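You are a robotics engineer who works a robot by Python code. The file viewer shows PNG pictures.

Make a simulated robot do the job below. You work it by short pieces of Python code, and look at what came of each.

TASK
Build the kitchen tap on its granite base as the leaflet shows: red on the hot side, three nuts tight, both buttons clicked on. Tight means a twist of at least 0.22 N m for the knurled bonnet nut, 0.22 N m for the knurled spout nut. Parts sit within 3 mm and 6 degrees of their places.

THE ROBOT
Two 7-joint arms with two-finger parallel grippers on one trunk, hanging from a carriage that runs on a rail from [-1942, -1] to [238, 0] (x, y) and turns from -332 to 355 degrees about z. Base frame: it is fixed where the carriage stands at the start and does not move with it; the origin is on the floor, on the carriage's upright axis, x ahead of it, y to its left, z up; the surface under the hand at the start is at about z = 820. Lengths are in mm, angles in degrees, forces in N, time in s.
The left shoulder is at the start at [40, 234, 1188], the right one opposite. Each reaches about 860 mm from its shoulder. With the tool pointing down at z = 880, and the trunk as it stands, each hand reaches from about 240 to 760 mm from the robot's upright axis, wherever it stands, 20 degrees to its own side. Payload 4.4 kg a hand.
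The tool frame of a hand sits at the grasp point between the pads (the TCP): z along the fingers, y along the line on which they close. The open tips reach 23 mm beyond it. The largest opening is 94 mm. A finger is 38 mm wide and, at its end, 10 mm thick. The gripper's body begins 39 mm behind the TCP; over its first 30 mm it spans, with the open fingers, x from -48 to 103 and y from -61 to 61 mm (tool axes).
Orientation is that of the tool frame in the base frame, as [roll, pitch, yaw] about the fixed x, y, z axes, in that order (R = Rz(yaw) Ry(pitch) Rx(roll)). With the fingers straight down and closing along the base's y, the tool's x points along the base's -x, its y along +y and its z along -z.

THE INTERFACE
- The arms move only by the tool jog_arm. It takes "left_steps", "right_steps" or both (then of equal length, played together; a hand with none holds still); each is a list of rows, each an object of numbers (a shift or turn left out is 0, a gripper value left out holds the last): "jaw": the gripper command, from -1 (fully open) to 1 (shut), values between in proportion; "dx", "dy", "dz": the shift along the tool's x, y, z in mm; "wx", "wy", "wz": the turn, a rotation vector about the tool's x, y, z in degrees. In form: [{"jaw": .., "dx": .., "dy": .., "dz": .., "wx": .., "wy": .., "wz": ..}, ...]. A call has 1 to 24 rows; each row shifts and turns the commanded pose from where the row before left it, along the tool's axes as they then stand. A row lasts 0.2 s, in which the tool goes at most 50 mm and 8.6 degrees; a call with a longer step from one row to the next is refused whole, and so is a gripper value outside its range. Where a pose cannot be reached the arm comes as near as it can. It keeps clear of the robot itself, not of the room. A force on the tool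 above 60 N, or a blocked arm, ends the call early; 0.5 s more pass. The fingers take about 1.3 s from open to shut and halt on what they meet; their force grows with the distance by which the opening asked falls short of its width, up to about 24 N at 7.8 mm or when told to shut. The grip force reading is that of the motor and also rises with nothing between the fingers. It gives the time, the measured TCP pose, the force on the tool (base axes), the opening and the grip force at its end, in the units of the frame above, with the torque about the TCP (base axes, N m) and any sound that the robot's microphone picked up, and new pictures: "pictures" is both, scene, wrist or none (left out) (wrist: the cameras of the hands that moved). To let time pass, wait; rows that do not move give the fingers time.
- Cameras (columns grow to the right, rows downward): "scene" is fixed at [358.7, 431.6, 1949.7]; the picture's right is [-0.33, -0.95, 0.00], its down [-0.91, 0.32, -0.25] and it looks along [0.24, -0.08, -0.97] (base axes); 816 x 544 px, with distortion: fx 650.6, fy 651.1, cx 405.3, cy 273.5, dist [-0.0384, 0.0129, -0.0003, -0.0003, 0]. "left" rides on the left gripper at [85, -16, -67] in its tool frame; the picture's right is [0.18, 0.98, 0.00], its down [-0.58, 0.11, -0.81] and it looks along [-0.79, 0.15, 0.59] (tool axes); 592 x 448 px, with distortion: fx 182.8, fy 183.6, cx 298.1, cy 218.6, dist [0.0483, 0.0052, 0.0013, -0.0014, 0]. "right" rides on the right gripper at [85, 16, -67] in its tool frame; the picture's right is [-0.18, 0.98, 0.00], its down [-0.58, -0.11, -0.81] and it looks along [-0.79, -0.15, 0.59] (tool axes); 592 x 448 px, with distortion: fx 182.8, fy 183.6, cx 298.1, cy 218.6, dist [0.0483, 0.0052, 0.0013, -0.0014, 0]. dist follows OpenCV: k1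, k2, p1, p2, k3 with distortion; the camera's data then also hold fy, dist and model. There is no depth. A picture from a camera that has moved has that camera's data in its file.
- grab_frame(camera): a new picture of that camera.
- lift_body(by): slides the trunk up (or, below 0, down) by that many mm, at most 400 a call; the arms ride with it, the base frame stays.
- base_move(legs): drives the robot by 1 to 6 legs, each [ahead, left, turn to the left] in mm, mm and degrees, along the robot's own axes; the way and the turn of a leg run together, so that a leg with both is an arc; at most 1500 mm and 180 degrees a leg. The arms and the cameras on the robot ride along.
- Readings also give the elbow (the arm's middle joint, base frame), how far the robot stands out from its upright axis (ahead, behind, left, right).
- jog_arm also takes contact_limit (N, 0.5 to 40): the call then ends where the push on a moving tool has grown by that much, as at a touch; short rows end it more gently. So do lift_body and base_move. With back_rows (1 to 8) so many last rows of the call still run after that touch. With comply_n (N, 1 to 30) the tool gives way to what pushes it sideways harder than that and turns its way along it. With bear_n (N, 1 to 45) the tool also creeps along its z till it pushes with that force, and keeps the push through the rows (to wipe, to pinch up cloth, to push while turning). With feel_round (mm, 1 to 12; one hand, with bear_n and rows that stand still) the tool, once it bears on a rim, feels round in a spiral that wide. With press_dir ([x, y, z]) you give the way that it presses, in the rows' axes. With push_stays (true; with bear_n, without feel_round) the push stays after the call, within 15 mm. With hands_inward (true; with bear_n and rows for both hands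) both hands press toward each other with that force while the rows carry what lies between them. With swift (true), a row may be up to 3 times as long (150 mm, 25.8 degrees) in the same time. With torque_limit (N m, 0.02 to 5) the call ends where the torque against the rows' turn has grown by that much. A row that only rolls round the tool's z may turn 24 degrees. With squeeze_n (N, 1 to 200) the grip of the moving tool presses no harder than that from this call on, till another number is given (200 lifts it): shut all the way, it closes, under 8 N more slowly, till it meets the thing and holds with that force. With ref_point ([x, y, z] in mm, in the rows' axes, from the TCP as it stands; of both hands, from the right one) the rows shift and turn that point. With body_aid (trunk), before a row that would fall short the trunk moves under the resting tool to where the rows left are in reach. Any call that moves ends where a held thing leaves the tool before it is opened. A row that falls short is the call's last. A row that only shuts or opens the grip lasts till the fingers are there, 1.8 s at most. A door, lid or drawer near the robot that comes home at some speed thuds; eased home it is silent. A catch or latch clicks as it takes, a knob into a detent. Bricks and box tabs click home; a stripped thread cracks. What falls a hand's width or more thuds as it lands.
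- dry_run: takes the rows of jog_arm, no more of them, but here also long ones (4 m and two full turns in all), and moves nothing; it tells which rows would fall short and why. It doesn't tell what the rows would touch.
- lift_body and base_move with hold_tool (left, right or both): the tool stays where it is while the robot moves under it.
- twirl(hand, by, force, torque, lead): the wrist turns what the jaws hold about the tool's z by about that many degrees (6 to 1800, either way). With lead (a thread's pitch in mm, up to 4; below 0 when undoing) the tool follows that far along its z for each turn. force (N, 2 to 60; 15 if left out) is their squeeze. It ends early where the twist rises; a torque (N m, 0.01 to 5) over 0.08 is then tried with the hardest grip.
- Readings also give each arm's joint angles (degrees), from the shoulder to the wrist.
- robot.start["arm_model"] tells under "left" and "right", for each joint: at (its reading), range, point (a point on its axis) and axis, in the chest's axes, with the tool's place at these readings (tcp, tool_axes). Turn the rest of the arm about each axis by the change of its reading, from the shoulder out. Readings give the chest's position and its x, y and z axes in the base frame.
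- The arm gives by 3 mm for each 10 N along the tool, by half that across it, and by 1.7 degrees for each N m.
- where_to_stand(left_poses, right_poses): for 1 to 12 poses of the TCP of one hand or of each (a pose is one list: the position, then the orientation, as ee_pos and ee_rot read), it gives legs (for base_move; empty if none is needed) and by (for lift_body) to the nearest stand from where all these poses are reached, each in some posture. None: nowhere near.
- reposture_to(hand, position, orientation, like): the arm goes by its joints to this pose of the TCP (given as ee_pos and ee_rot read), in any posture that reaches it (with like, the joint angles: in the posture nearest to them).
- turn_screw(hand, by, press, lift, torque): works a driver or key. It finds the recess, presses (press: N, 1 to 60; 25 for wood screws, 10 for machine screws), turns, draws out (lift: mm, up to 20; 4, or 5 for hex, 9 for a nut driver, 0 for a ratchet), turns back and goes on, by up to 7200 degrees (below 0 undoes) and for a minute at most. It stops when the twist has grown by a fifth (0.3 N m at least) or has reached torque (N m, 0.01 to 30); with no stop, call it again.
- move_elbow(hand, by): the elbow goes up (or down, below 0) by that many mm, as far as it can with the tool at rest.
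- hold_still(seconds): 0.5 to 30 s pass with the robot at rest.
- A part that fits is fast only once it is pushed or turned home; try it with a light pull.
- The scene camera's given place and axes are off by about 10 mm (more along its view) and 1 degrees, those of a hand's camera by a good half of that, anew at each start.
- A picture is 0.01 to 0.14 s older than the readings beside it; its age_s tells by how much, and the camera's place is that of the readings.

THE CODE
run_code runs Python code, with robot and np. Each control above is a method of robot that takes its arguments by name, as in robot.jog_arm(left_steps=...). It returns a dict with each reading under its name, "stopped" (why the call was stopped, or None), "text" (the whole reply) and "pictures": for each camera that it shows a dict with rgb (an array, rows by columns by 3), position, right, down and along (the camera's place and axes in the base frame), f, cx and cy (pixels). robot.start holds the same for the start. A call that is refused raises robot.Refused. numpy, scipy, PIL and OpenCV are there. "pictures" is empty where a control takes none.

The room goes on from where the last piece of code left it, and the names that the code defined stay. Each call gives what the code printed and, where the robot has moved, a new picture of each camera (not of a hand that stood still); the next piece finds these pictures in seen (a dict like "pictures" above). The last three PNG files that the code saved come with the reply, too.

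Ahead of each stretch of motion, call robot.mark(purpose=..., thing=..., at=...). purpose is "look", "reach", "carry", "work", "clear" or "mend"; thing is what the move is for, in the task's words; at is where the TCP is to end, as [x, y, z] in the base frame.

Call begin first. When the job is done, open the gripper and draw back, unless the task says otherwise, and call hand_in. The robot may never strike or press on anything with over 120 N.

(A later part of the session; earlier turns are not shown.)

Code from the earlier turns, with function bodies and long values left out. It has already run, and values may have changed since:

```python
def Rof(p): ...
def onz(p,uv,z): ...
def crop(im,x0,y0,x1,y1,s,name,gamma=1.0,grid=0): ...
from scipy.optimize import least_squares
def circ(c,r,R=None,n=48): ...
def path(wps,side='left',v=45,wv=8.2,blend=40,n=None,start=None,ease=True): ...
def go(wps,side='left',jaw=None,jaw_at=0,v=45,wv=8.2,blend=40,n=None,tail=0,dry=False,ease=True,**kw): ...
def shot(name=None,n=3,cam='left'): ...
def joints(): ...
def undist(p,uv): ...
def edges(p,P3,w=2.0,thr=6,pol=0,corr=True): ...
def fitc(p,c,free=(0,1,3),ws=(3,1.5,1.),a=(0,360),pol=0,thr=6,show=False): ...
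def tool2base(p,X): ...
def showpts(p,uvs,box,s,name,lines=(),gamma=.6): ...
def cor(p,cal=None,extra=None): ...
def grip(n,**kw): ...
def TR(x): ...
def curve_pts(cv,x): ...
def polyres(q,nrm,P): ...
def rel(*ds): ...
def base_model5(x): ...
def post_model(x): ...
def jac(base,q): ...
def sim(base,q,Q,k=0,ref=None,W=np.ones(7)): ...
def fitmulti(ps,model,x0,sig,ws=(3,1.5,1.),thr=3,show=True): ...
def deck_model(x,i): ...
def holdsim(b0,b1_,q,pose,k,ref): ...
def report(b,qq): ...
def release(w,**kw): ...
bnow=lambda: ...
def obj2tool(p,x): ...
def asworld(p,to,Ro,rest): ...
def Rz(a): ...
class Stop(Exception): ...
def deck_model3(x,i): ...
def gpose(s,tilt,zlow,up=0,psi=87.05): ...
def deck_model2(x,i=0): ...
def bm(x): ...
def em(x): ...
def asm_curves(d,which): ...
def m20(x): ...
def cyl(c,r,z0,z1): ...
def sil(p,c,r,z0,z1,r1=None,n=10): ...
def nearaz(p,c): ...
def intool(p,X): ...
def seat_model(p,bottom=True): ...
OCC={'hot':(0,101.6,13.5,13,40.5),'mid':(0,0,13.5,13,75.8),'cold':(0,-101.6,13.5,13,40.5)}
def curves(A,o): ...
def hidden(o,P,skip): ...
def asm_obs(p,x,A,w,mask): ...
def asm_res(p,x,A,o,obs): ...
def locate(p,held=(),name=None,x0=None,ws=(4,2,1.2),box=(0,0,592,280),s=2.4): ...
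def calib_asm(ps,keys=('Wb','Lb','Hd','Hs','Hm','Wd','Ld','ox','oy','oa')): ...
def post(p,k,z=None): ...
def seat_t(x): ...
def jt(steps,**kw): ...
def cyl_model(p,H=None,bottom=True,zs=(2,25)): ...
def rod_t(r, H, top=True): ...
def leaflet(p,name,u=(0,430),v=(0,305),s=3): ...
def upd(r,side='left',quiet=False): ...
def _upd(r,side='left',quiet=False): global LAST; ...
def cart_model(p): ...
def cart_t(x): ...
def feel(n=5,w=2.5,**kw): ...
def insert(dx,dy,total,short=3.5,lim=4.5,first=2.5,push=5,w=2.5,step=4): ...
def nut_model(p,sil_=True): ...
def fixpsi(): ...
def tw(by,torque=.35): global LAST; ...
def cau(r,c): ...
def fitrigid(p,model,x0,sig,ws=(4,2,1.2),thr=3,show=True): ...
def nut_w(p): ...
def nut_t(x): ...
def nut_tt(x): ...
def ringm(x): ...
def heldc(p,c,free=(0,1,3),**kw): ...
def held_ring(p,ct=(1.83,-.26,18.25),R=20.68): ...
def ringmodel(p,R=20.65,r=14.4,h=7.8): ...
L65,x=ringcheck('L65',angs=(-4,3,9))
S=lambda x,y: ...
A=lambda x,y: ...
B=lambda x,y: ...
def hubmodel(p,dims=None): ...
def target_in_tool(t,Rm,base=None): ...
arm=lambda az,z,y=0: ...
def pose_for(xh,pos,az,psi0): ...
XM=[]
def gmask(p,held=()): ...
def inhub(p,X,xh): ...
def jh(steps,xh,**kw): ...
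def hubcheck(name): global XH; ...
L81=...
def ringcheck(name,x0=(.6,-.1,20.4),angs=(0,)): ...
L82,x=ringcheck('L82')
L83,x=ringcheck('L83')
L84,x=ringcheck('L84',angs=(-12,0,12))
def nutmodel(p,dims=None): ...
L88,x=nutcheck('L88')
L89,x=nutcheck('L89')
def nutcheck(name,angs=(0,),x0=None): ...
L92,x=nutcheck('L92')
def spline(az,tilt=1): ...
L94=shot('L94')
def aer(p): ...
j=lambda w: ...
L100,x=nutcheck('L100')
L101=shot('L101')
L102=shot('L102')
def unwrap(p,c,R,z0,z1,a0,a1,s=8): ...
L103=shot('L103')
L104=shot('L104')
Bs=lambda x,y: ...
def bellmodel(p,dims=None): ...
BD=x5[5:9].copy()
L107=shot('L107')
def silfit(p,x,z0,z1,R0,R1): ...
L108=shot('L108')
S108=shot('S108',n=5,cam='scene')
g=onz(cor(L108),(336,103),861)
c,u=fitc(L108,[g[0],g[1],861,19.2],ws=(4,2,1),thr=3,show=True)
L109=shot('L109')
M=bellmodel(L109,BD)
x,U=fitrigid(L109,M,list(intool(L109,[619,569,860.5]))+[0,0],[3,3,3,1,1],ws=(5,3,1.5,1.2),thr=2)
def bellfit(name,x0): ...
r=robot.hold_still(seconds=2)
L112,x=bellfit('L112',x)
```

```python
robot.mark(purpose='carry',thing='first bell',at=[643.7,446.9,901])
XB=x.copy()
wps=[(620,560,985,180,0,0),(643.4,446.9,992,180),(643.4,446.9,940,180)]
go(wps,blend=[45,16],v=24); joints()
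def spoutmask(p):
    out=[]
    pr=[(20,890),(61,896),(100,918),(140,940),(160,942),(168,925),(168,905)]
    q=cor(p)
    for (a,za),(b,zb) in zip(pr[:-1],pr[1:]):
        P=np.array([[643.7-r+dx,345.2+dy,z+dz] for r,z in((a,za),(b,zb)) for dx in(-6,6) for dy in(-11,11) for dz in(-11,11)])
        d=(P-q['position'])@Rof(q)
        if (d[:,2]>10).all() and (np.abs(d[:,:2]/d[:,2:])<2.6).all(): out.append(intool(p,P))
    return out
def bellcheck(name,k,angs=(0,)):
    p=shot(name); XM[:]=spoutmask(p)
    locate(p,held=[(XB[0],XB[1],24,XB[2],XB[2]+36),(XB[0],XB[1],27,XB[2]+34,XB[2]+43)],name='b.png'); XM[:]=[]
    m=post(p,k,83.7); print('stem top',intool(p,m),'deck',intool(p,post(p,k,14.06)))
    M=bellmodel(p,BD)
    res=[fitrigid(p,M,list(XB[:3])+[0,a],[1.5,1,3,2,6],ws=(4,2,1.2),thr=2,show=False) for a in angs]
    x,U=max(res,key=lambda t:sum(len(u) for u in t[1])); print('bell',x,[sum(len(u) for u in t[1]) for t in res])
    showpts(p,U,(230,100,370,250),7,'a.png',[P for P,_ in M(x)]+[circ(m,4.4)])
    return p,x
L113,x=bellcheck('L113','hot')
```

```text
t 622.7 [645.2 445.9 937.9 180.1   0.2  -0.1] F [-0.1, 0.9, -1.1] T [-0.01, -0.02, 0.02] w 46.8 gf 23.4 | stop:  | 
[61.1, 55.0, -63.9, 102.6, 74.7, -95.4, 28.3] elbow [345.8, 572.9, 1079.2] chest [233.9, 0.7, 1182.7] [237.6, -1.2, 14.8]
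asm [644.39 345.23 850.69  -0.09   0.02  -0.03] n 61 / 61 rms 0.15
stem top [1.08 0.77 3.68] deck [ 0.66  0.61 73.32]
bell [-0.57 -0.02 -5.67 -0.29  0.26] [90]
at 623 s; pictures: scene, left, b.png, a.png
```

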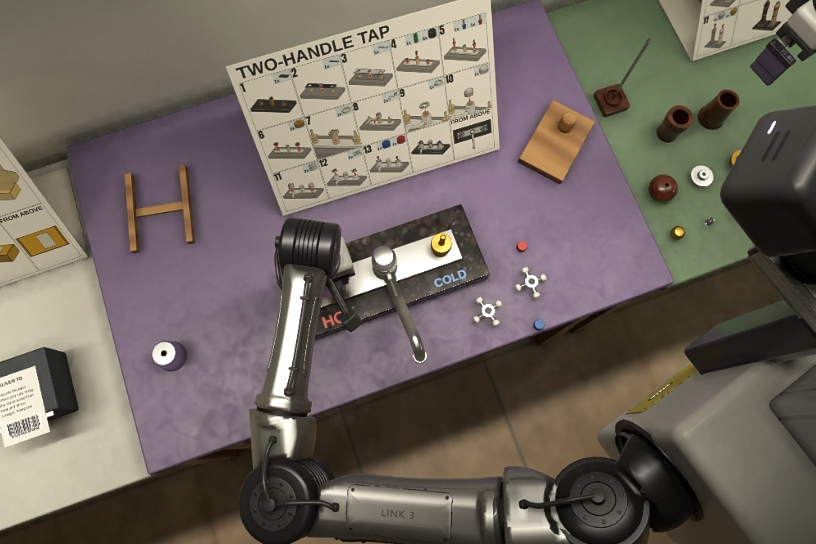

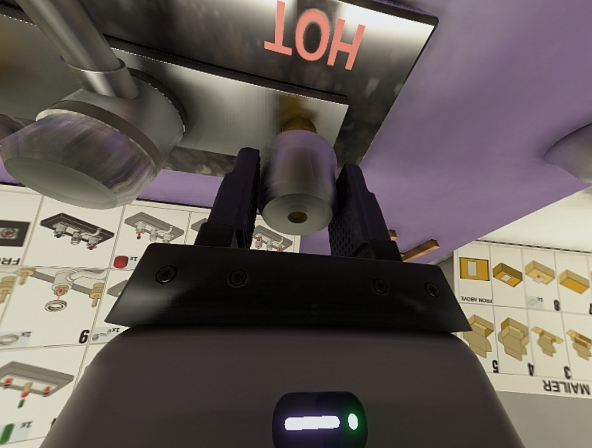

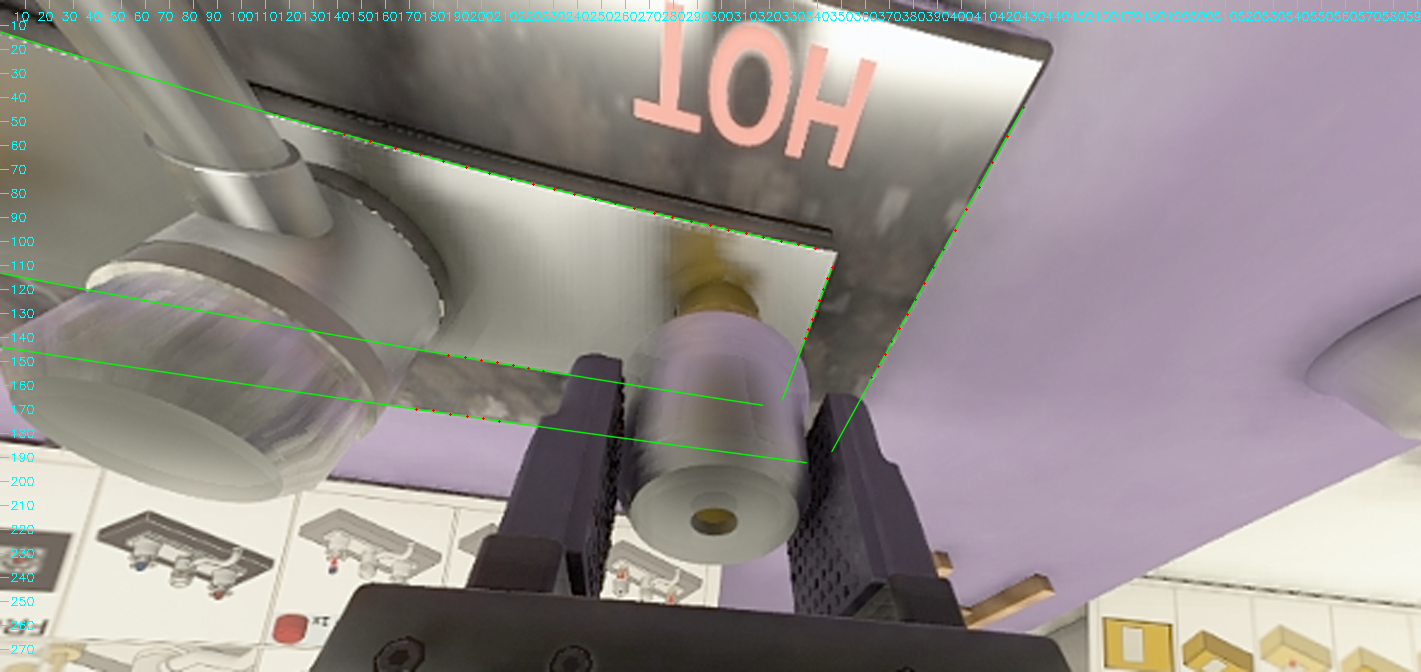

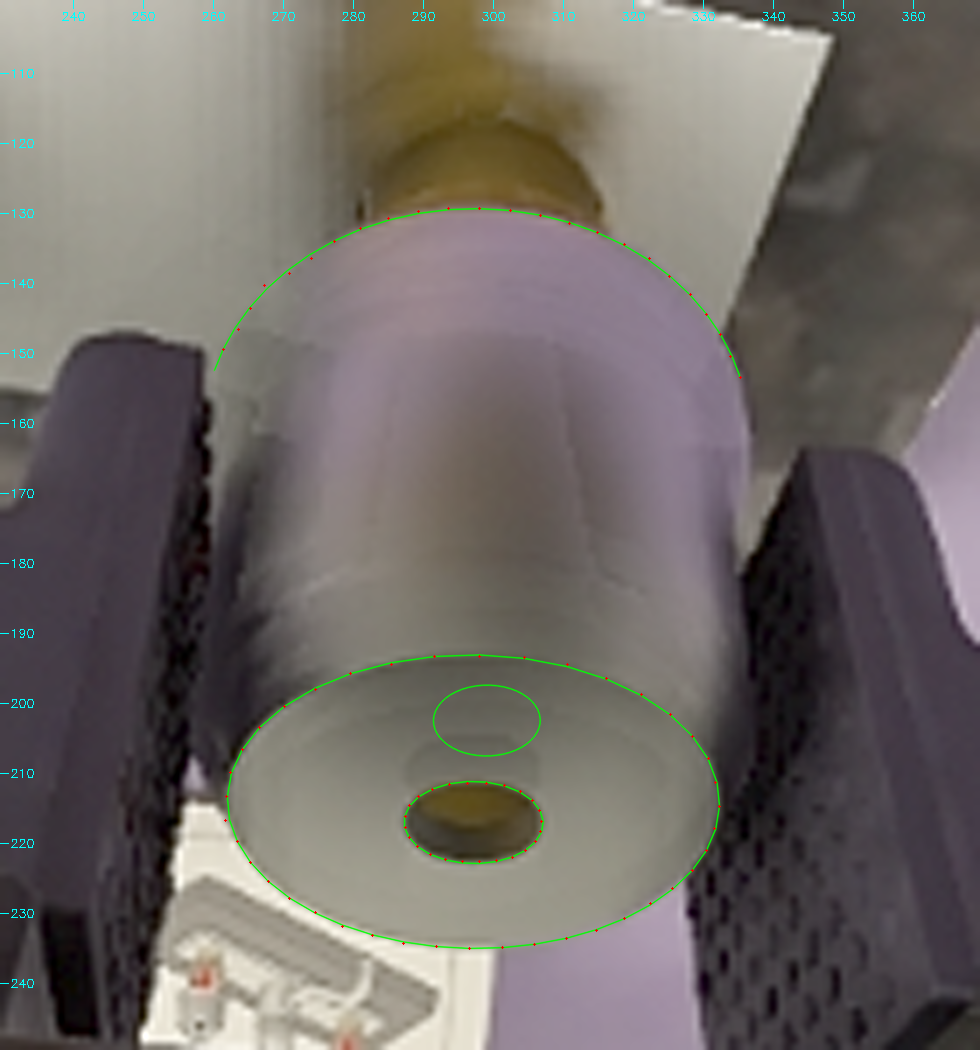

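```python
def stemfit(ps,k):
    y0={'hot':101.6,'cold':-101.6}[k]; v=np.array([0,0,0,0,4.4])
    def mod(p,v):
        x=p['asm']; o=(cor(p)['position']-x[:3])@TR(x); out=[]
        for s in(1,-1):
            pts=[]
            for z in np.linspace(58,80,12):
                c=np.array([v[0]+v[2]*(z-83)/30,y0+v[1]+v[3]*(z-83)/30]); d=c-o[:2]; a=np.arctan2(d[1],d[0])+s*(np.pi/2+np.arcsin(v[4]/np.linalg.norm(d)))
                pts.append([c[0]+v[4]*np.cos(a),c[1]+v[4]*np.sin(a),z])
            out.append(curve_pts(np.array(pts),x))
        return out
    for w in (2.5,1.5):
        N=[[undist(p,u) if len(u) else None for u in [edges(p,P,w,4) for P in mod(p,v)]] for p in ps]
        g=lambda v:np.concatenate([polyres(cor(p),n,P) for p,ns in zip(ps,N) for n,P in zip(ns,mod(p,v)) if n is not None])
        v=least_squares(lambda v:np.r_[cau(g(v),.45),v[2:4]/.5],v).x
    r=g(v); print(k,v,len(r),np.median(np.abs(r))); return v
ps=[L82,L83,L84,L88,L89,L92,L100,L101,L102,L103,L104]
STH=stemfit(ps,'hot'); STC=stemfit(ps,'cold')
```

```text
hot [ 0.68 -0.07 -0.07  0.05  4.44] 261 0.11136245660613872
cold [-0.58 -0.26 -0.01  0.02  4.4 ] 261 0.14147812268875176
at 623 s; pictures: none, as the robot has not moved
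```

```python
ST={'hot':(STH[0],101.6+STH[1]),'cold':(STC[0],-101.6+STC[1])}
def stem(p,k,z=83.7): return curve_pts(np.array([[ST[k][0],ST[k][1],z]]),p['asm'])[0]
def bellcheck(name,k,angs=(0,)):
    p=shot(name); XM[:]=spoutmask(p)
    locate(p,held=[(XB[0],XB[1],24,XB[2],XB[2]+36),(XB[0],XB[1],27,XB[2]+34,XB[2]+43)]); XM[:]=[]
    m=stem(p,k); print('stem top',intool(p,m),'deck',intool(p,stem(p,k,14.06)))
    M=bellmodel(p,BD)
    res=[fitrigid(p,M,list(XB[:3])+[0,a],[1.5,1,3,2,6],ws=(4,2,1.2),thr=2,show=False) for a in angs]
    x,U=max(res,key=lambda t:sum(len(u) for u in t[1])); print('bell',x,[sum(len(u) for u in t[1]) for t in res])
    showpts(p,U,(230,100,370,260),7,'a.png',[P for P,_ in M(x)]+[circ(m,4.4)])
    return p,x
jt([(.95,.7,4,2)])
L114,x=bellcheck('L114','hot')
```

```text
t 623.4 [642.5 447.2 934.1 180.1   0.2  -0.1] F [0.3, -1.0, -0.8] T [0.02, 0.01, 0.01] w 46.8 gf 23.8 | stop:  | 
asm [644.41 343.8  850.88  -0.07  -0.01  -0.07] n 58 / 58 rms 0.17
stem top [-0.97  0.22 -0.52] deck [-1.28  0.09 69.12]
bell [-0.54 -0.01 -5.68 -0.12  0.28] [89]
at 623 s; pictures: scene, left, a.png
```

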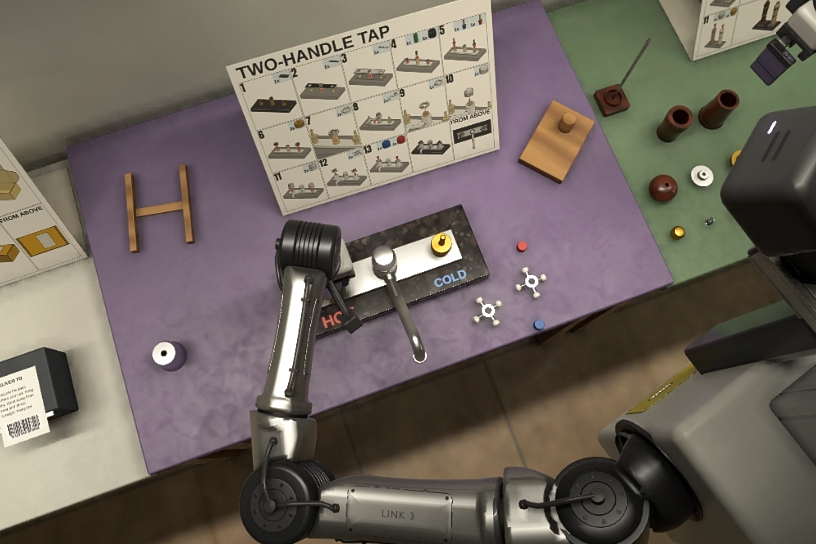

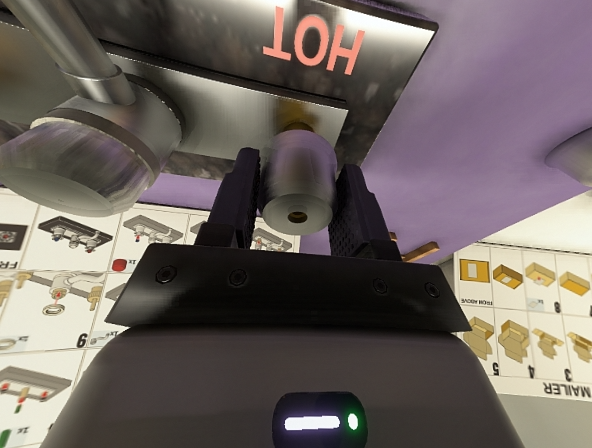

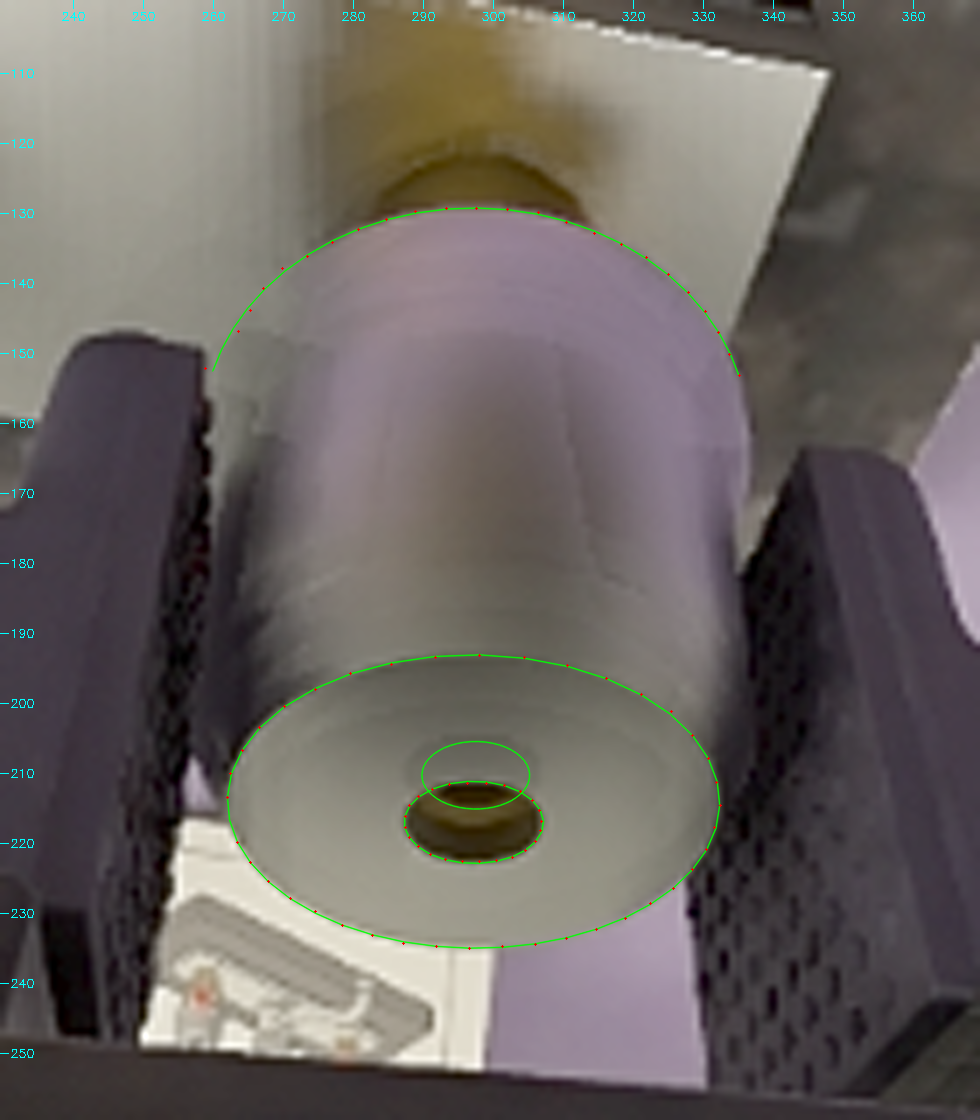

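```python
r=jt([(-.3,.15,6,2),(0,0,24,4),(0,0,4.5,3)],contact_limit=5)
L115,x=bellcheck('L115','hot',angs=(-6,0,6))
```

```text
t 625.5 [644.3 446.4 900.6 180.1   0.2  -0.1] F [-0.4, 0.6, 0.5] T [0.02, -0.03, 0.01] w 46.8 gf 23.5 | stop:  | 
asm [642.1  345.9  851.55  -0.08  -0.04  -0.07] n 53 / 53 rms 0.18
stem top [ -0.59  -0.15 -33.6 ] deck [-0.9  -0.37 36.04]
bell [-0.51 -0.02 -5.65 -0.06  0.06] [81, 81, 72]
at 626 s; pictures: scene, left, a.png
```

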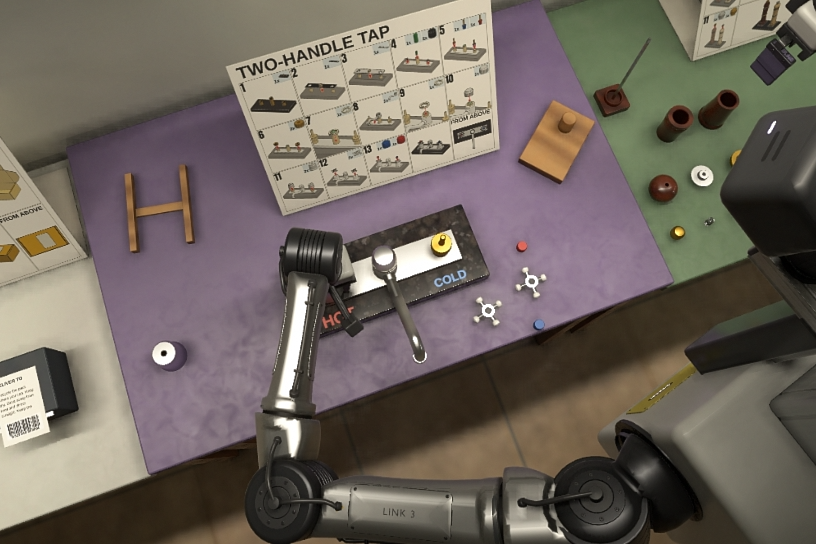

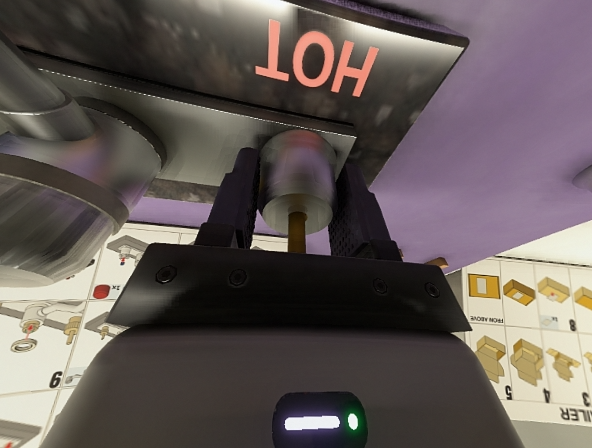

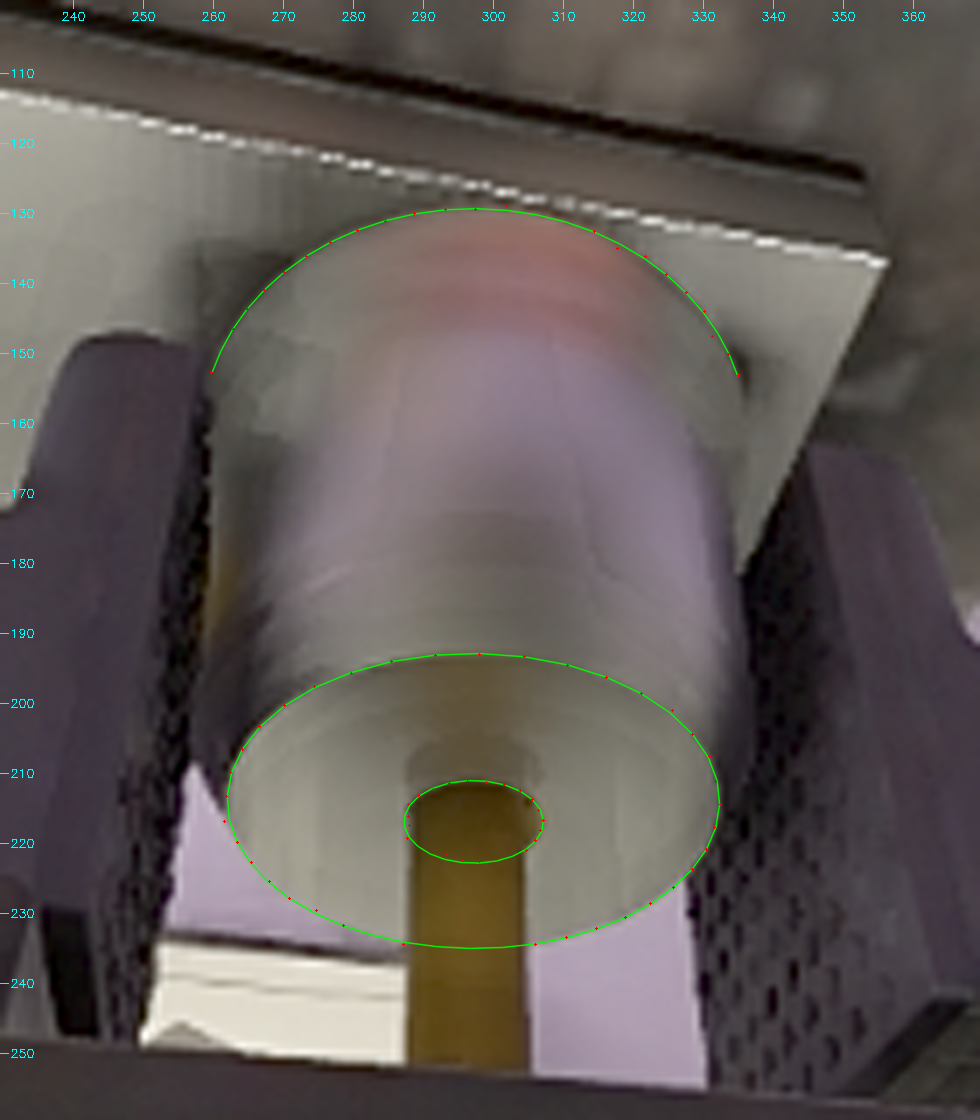

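```python
robot.mark(purpose='clear',thing='first bell',at=[644,446.4,965])
release(58)
OCC['hotb']=(0,101.6,26,13,57)
robot.mark(purpose='reach',thing='second bell',at=[631.4,740.2,856])
wps=[(644,447,975,180,0,0),(633,700,965,180),(631.4,740.2,930,180),(631.4,740.2,896,180)]
go(wps,jaw=62,jaw_at=2,blend=[14,50,20],v=38,dry=True)
go(wps,jaw=62,jaw_at=2,blend=[14,50,20],v=38); joints()
L116=shot('L116'); M=bellmodel(L116,BD); x,U=fitrigid(L116,M,list(intool(L116,[631.4,740.2,861]))+[0,0],[3,3,3,1,1],ws=(5,3,1.5,1.2),thr=2)
showpts(L116,U,(230,70,370,220),7,'a.png',[P for P,_ in M(x)])
```

```text
t 626.3 [643.1 445.6 900.4 180.1   0.2  -0.1] F [0.3, -0.8, 0.1] T [0.02, 0.03, -0.01] w 57.9 gf 0.1 | stop:  | 
13 rows: every row is in reach
t 629.4 [631.9 740.9 895.1 180.    0.1  -0.1] F [0.9, -0.8, -0.4] T [0.01, 0.01, -0.01] w 62.3 gf 0.1 | stop:  | 
[64.4, 54.3, -61.4, 46.5, 74.3, -85.2, -25.8] elbow [351.7, 573.7, 1093.4] chest [233.8, -0.1, 1185.5] [237.6, -1.2, 14.8]
rigid [-0.38 -0.83 36.15  0.04 -0.08] n 88 / 89 rms 0.16
at 629 s; pictures: scene, left, a.png
```

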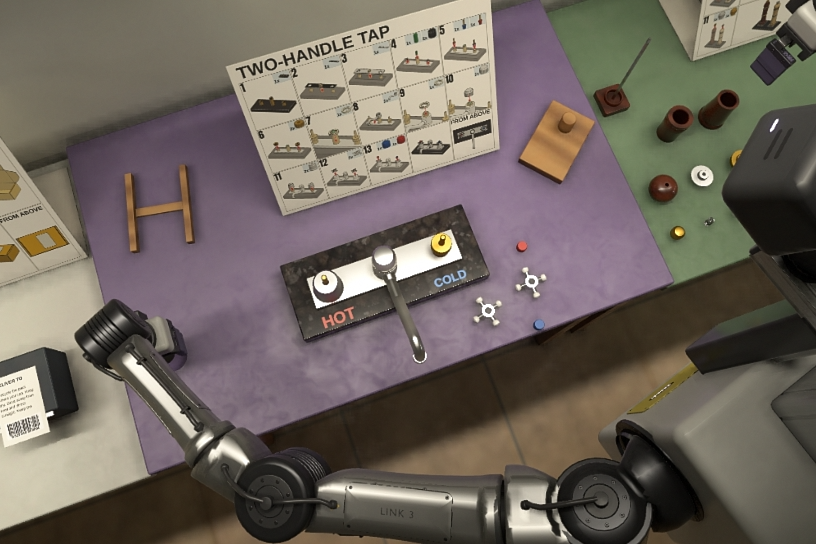

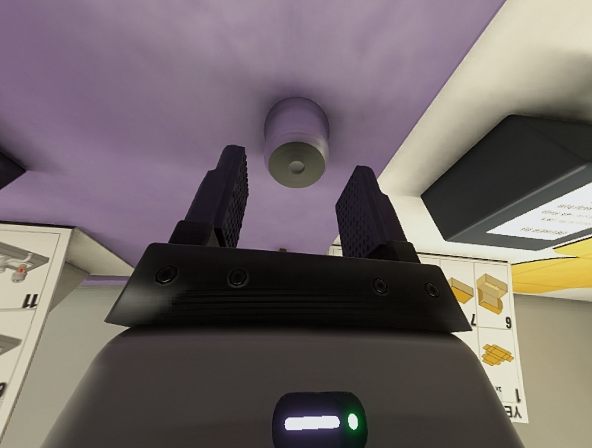

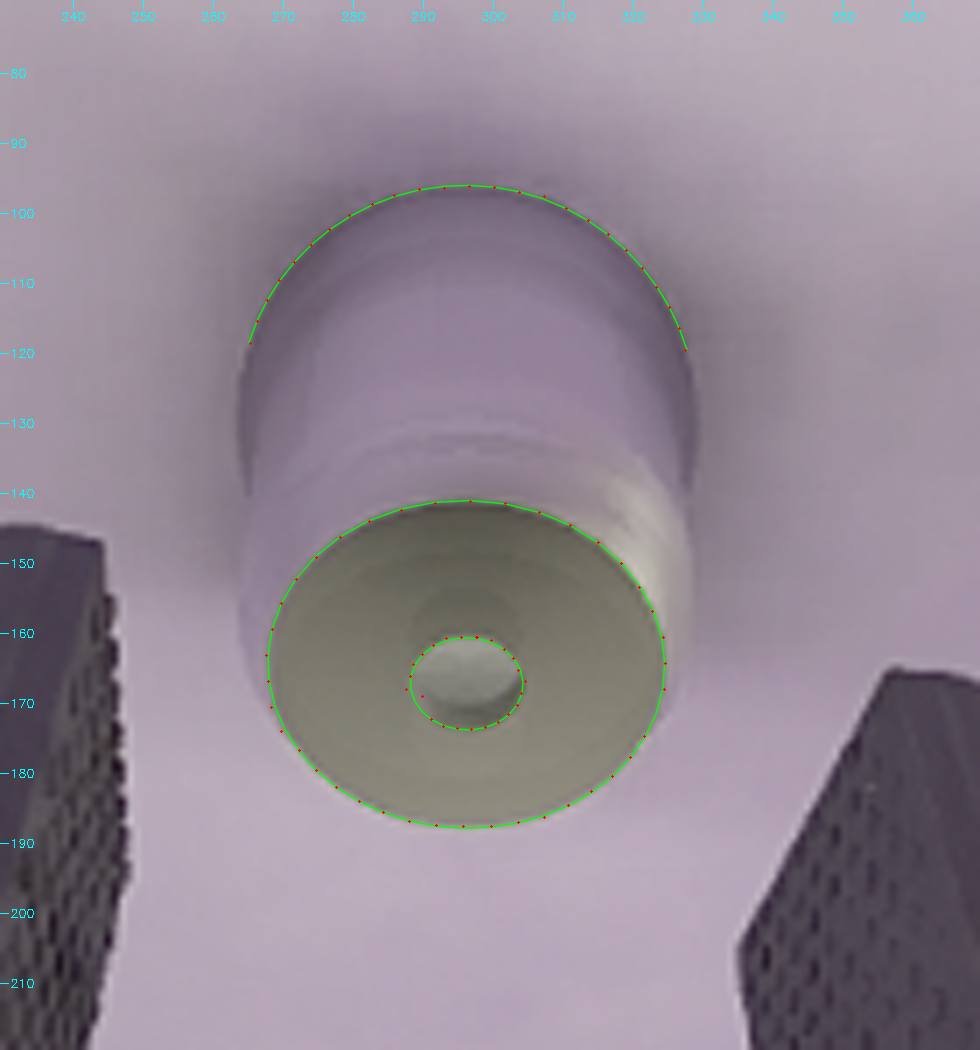

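```python
jt([(-.3,-.7,41,4)])
grip(200)
L117,x=bellfit('L117',[0,-.1,-5,0,0])
```

```text
t 630.8 [630.3 739.1 856.5 180.1   0.1  -0. ] F [0.0, -0.2, 0.3] T [0.01, 0.04, 0.0] w 62.3 gf 0.0 | stop:  | 
t 632.1 [630.6 738.9 856.3 180.1   0.1  -0. ] F [-0.4, -0.4, 0.1] T [0.01, -0.04, 0.02] w 47.2 gf 23.6 | stop:  | 
rigid [-0.31  0.02 -6.08 -0.17 -0.09] n 91 / 91 rms 0.19
at 632 s; pictures: scene, left, a.png
```

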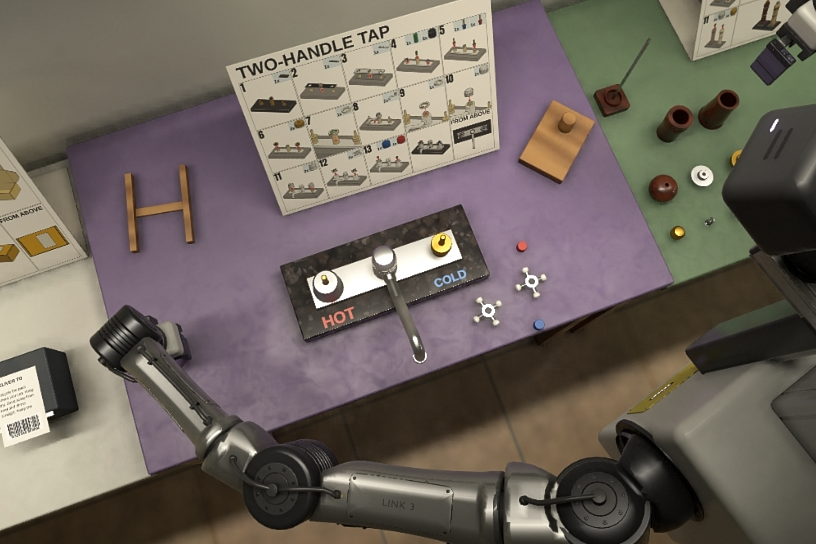

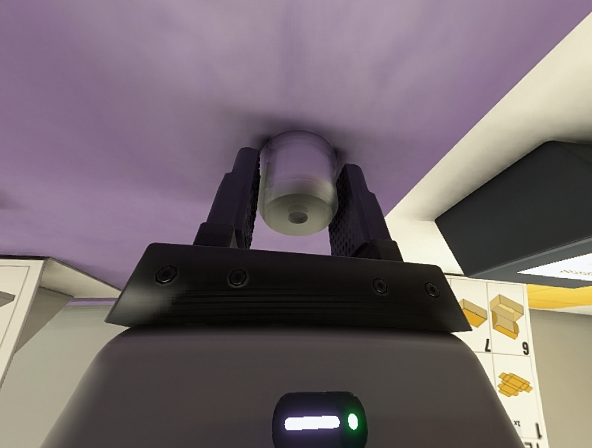

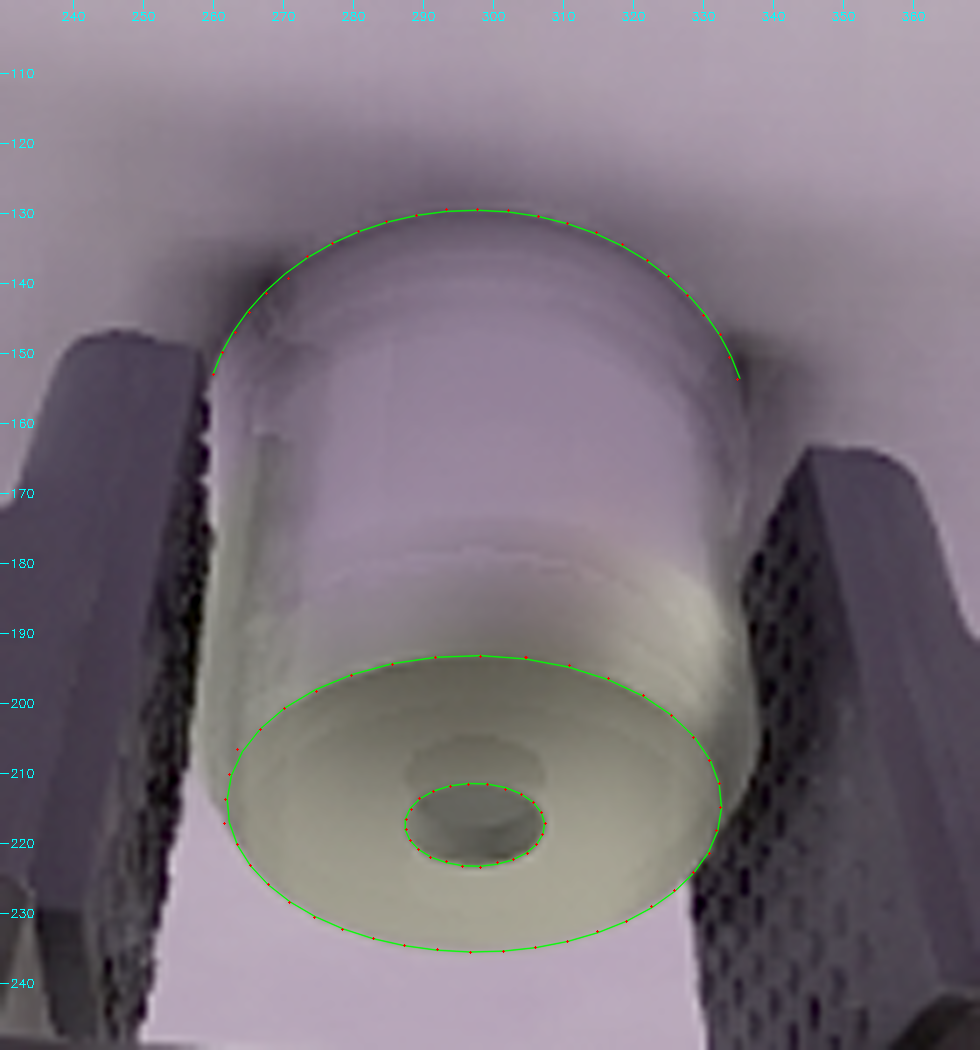

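```python
robot.mark(purpose='carry',thing='second bell',at=[643.1,243.5,901])
XB=x.copy()
wps=[(631,733,890,180,0,0),(640,530,992,180),(642.9,243.5,997,180),(642.9,243.5,940,180)]
print(len(path(wps,blend=[20,60,18],v=27))-1)
go(wps,blend=[20,60,18],n=24); joints()
L118,x=bellcheck('L118','cold')
```

```text
24
t 637.2 [643.  244.5 940.4 180.1   0.2  -0.1] F [0.0, 0.0, -0.1] T [0.03, -0.02, 0.0] w 47.2 gf 23.9 | stop:  | 
[67.5, 36.4, -75.8, 113.1, 73.7, -97.4, 58.5] elbow [449.1, 506.9, 1069.0] chest [234.7, -1.2, 1185.1] [237.6, -1.2, 14.8]
asm [642.59 344.97 852.12   0.02  -0.01  -0.04] n 70 / 70 rms 0.16
stem top [ 1.11 -1.09  4.95] deck [ 0.86 -1.19 74.59]
bell [-0.41  0.05 -6.05  0.07 -0.12] [87]
at 637 s; pictures: scene, left, a.png
```

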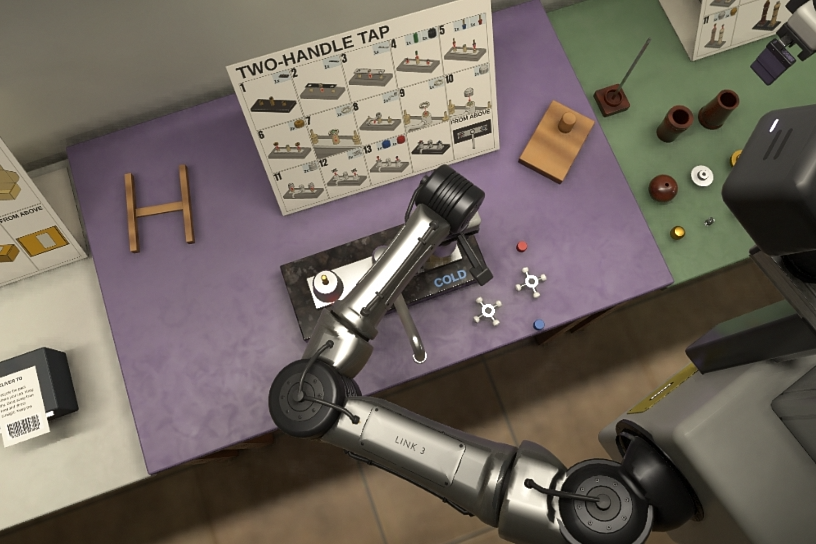

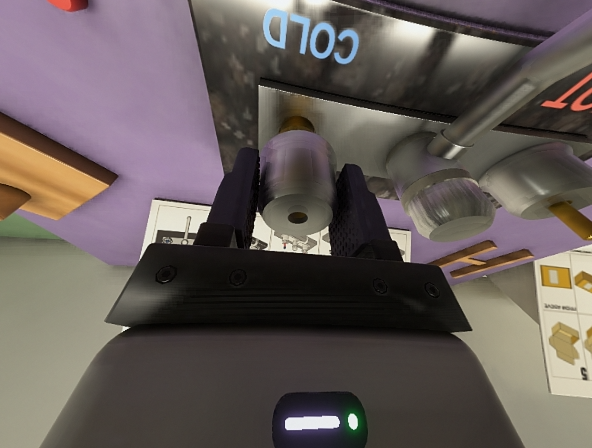

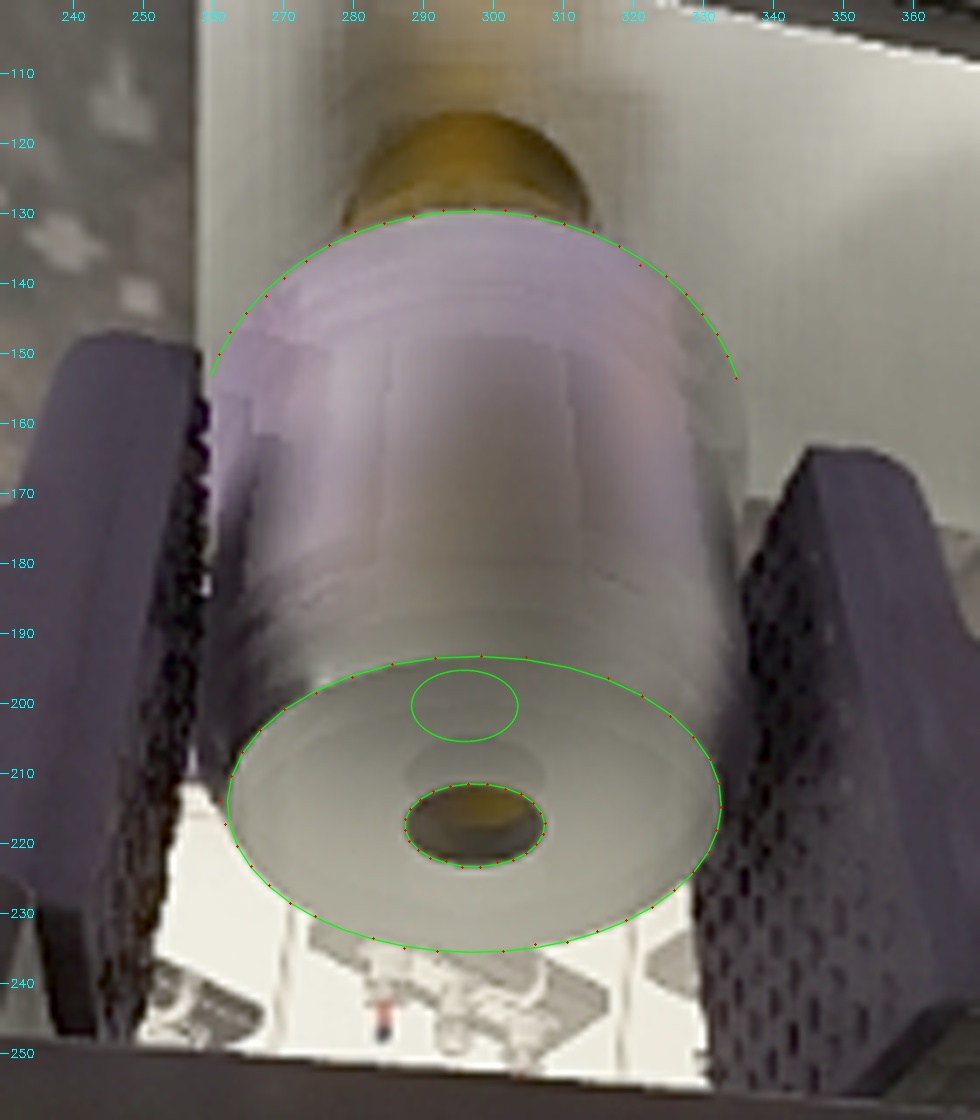

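```python
jt([(1.45,-1.1,5.5,2)])
L119,x=bellcheck('L119','cold')
```

```text
t 638.1 [643.6 245.6 934.2 180.1   0.1  -0. ] F [0.1, -0.4, -0.4] T [-0.04, 0.0, 0.01] w 47.2 gf 23.5 | stop:  | 
asm [643.05 345.3  851.56   0.05   0.01  -0.03] n 66 / 66 rms 0.13
stem top [ 0.64 -0.99 -0.85] deck [ 0.47 -0.94 68.79]
bell [-0.14  0.04 -6.06 -0.02 -0.63] [88]
at 638 s; pictures: scene, left, a.png
```

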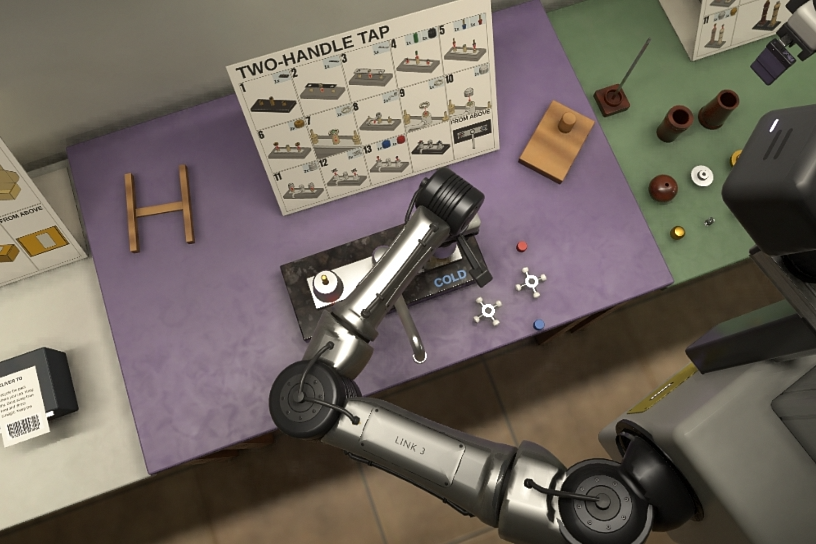

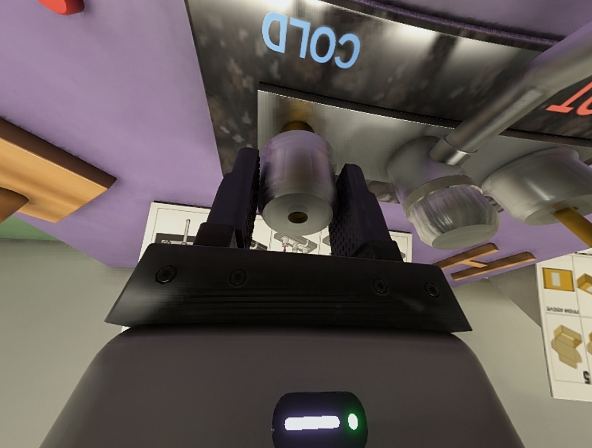

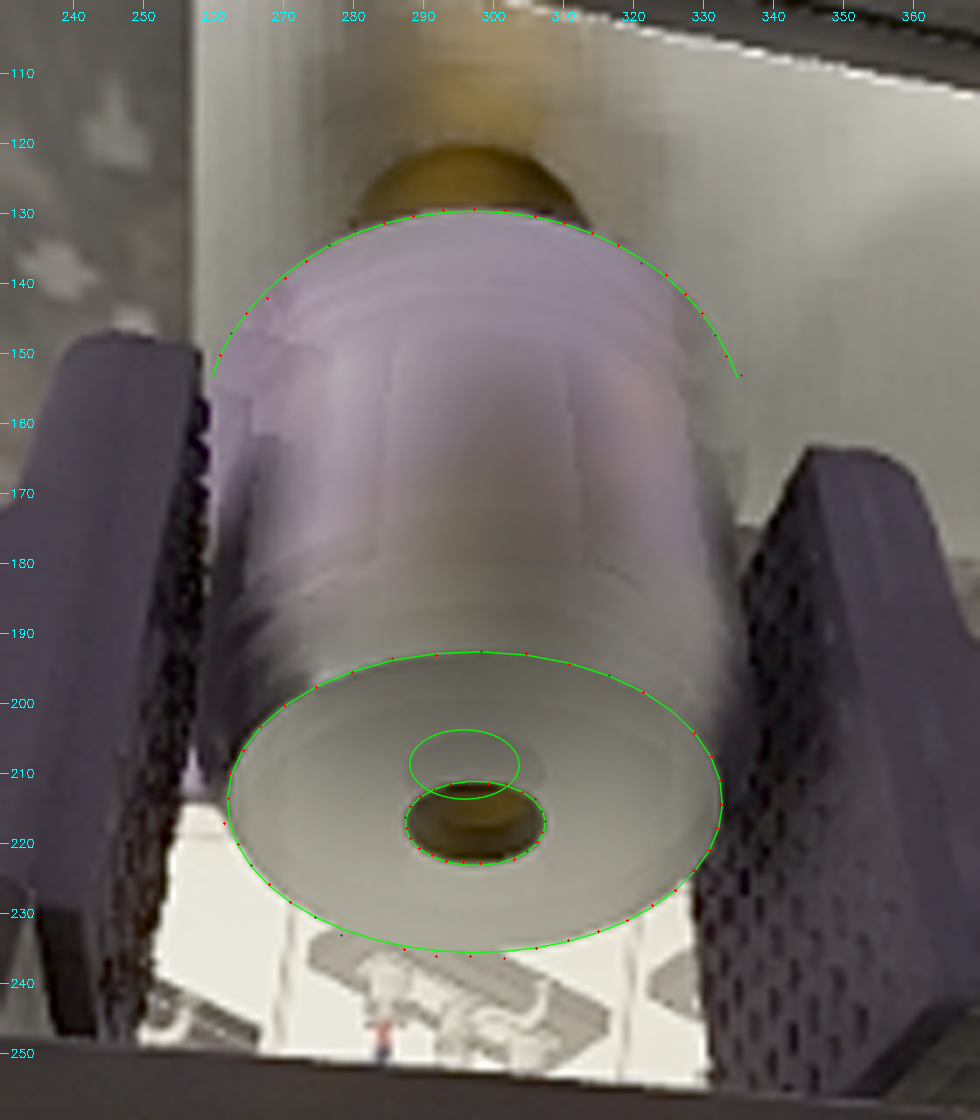

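```python
r=jt([(.9,-1.0,.5,1),(0,0,5.5,2),(0,0,24,4),(0,0,4.5,3)],contact_limit=5)
L120,x=bellcheck('L120','cold',angs=(-6,0,6))
```

```text
t 640.5 [641.2 243.6 901.3 180.1  -0.   -0.1] F [2.7, 1.3, 0.9] T [0.02, -0.04, 0.03] w 47.2 gf 24.4 | stop:  | 
asm [643.57 344.19 851.27  -0.07   0.01   0.03] n 44 / 44 rms 0.17
stem top [  0.05  -0.63 -33.33] deck [-0.12 -0.6  36.31]
bell [-0.34  0.06 -6.11  0.01 -0.21] [83, 85, 79]
at 640 s; pictures: scene, left, a.png
```

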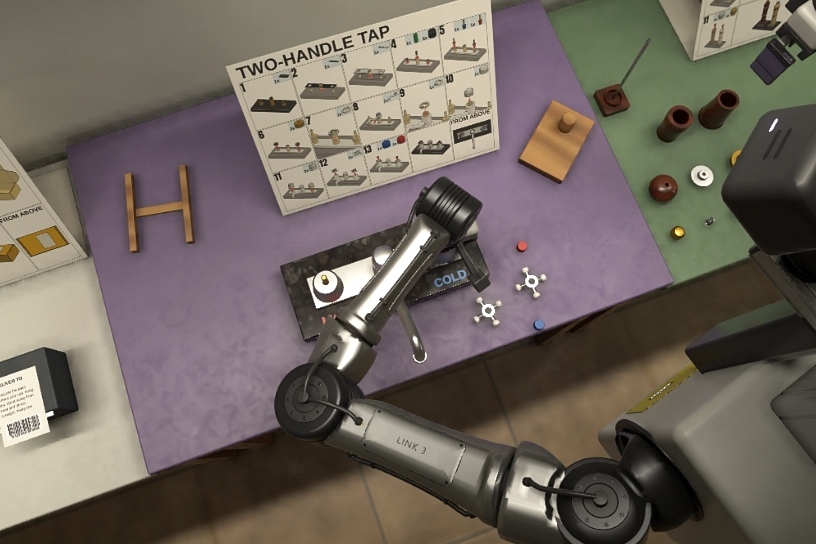

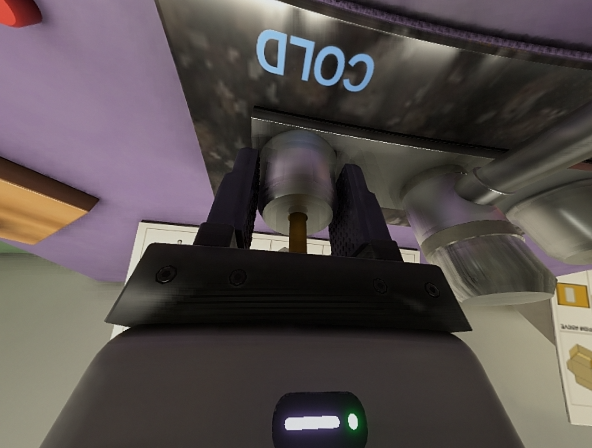

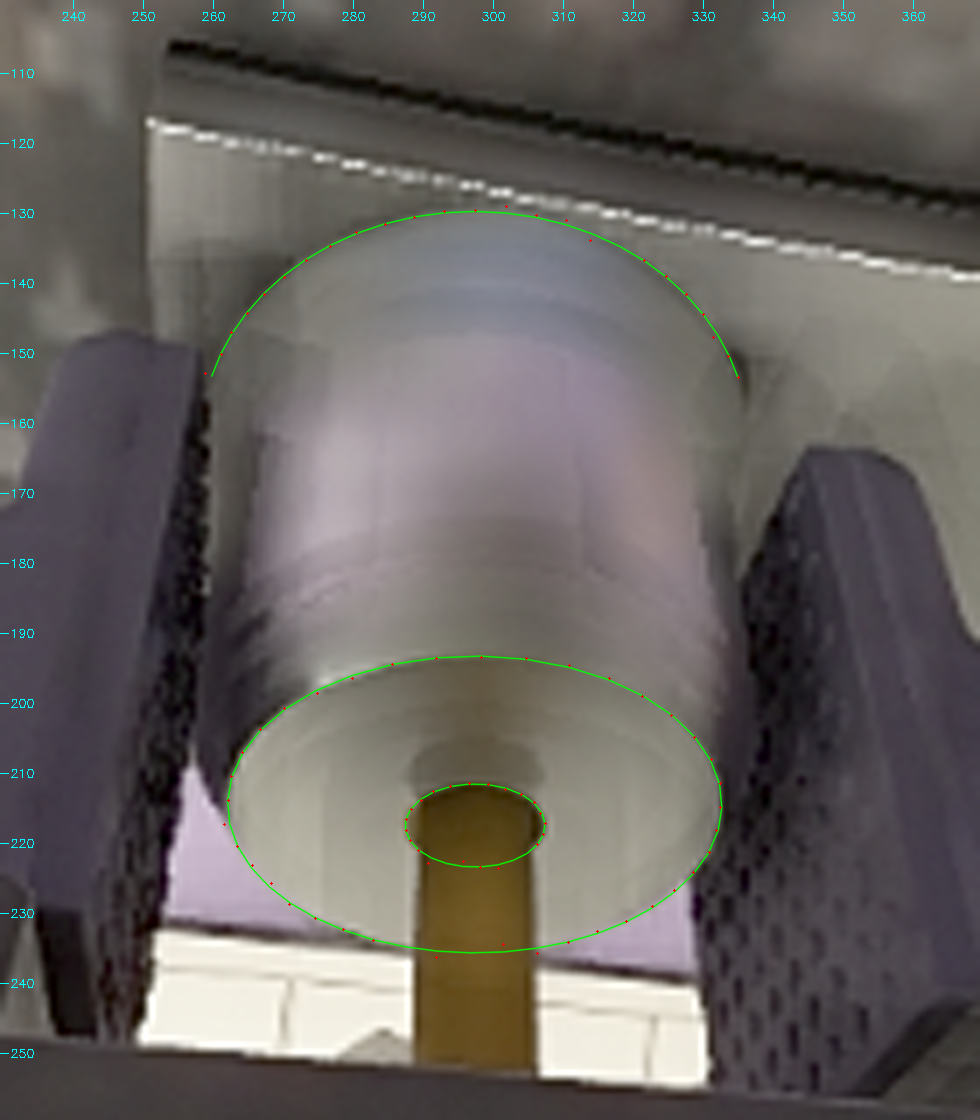

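```python
robot.mark(purpose='clear',thing='second bell',at=[642,243.6,965])
release(58)
OCC['coldb']=(0,-101.6,26,13,57)
leaflet(L65,'a.png',u=(320,430),v=(0,110),s=9)
crop(L94,35,0,160,110,8,'b.png',.8)
crop(L81,35,135,185,240,7,'c.png',.7)
```

```text
t 641.3 [642.  245.  899.9 180.1   0.1  -0.1] F [0.1, 0.8, 0.4] T [0.0, 0.01, 0.01] w 57.5 gf 0.1 | stop:  |
at 641 s; pictures: scene, left, a.png, b.png, c.png
```

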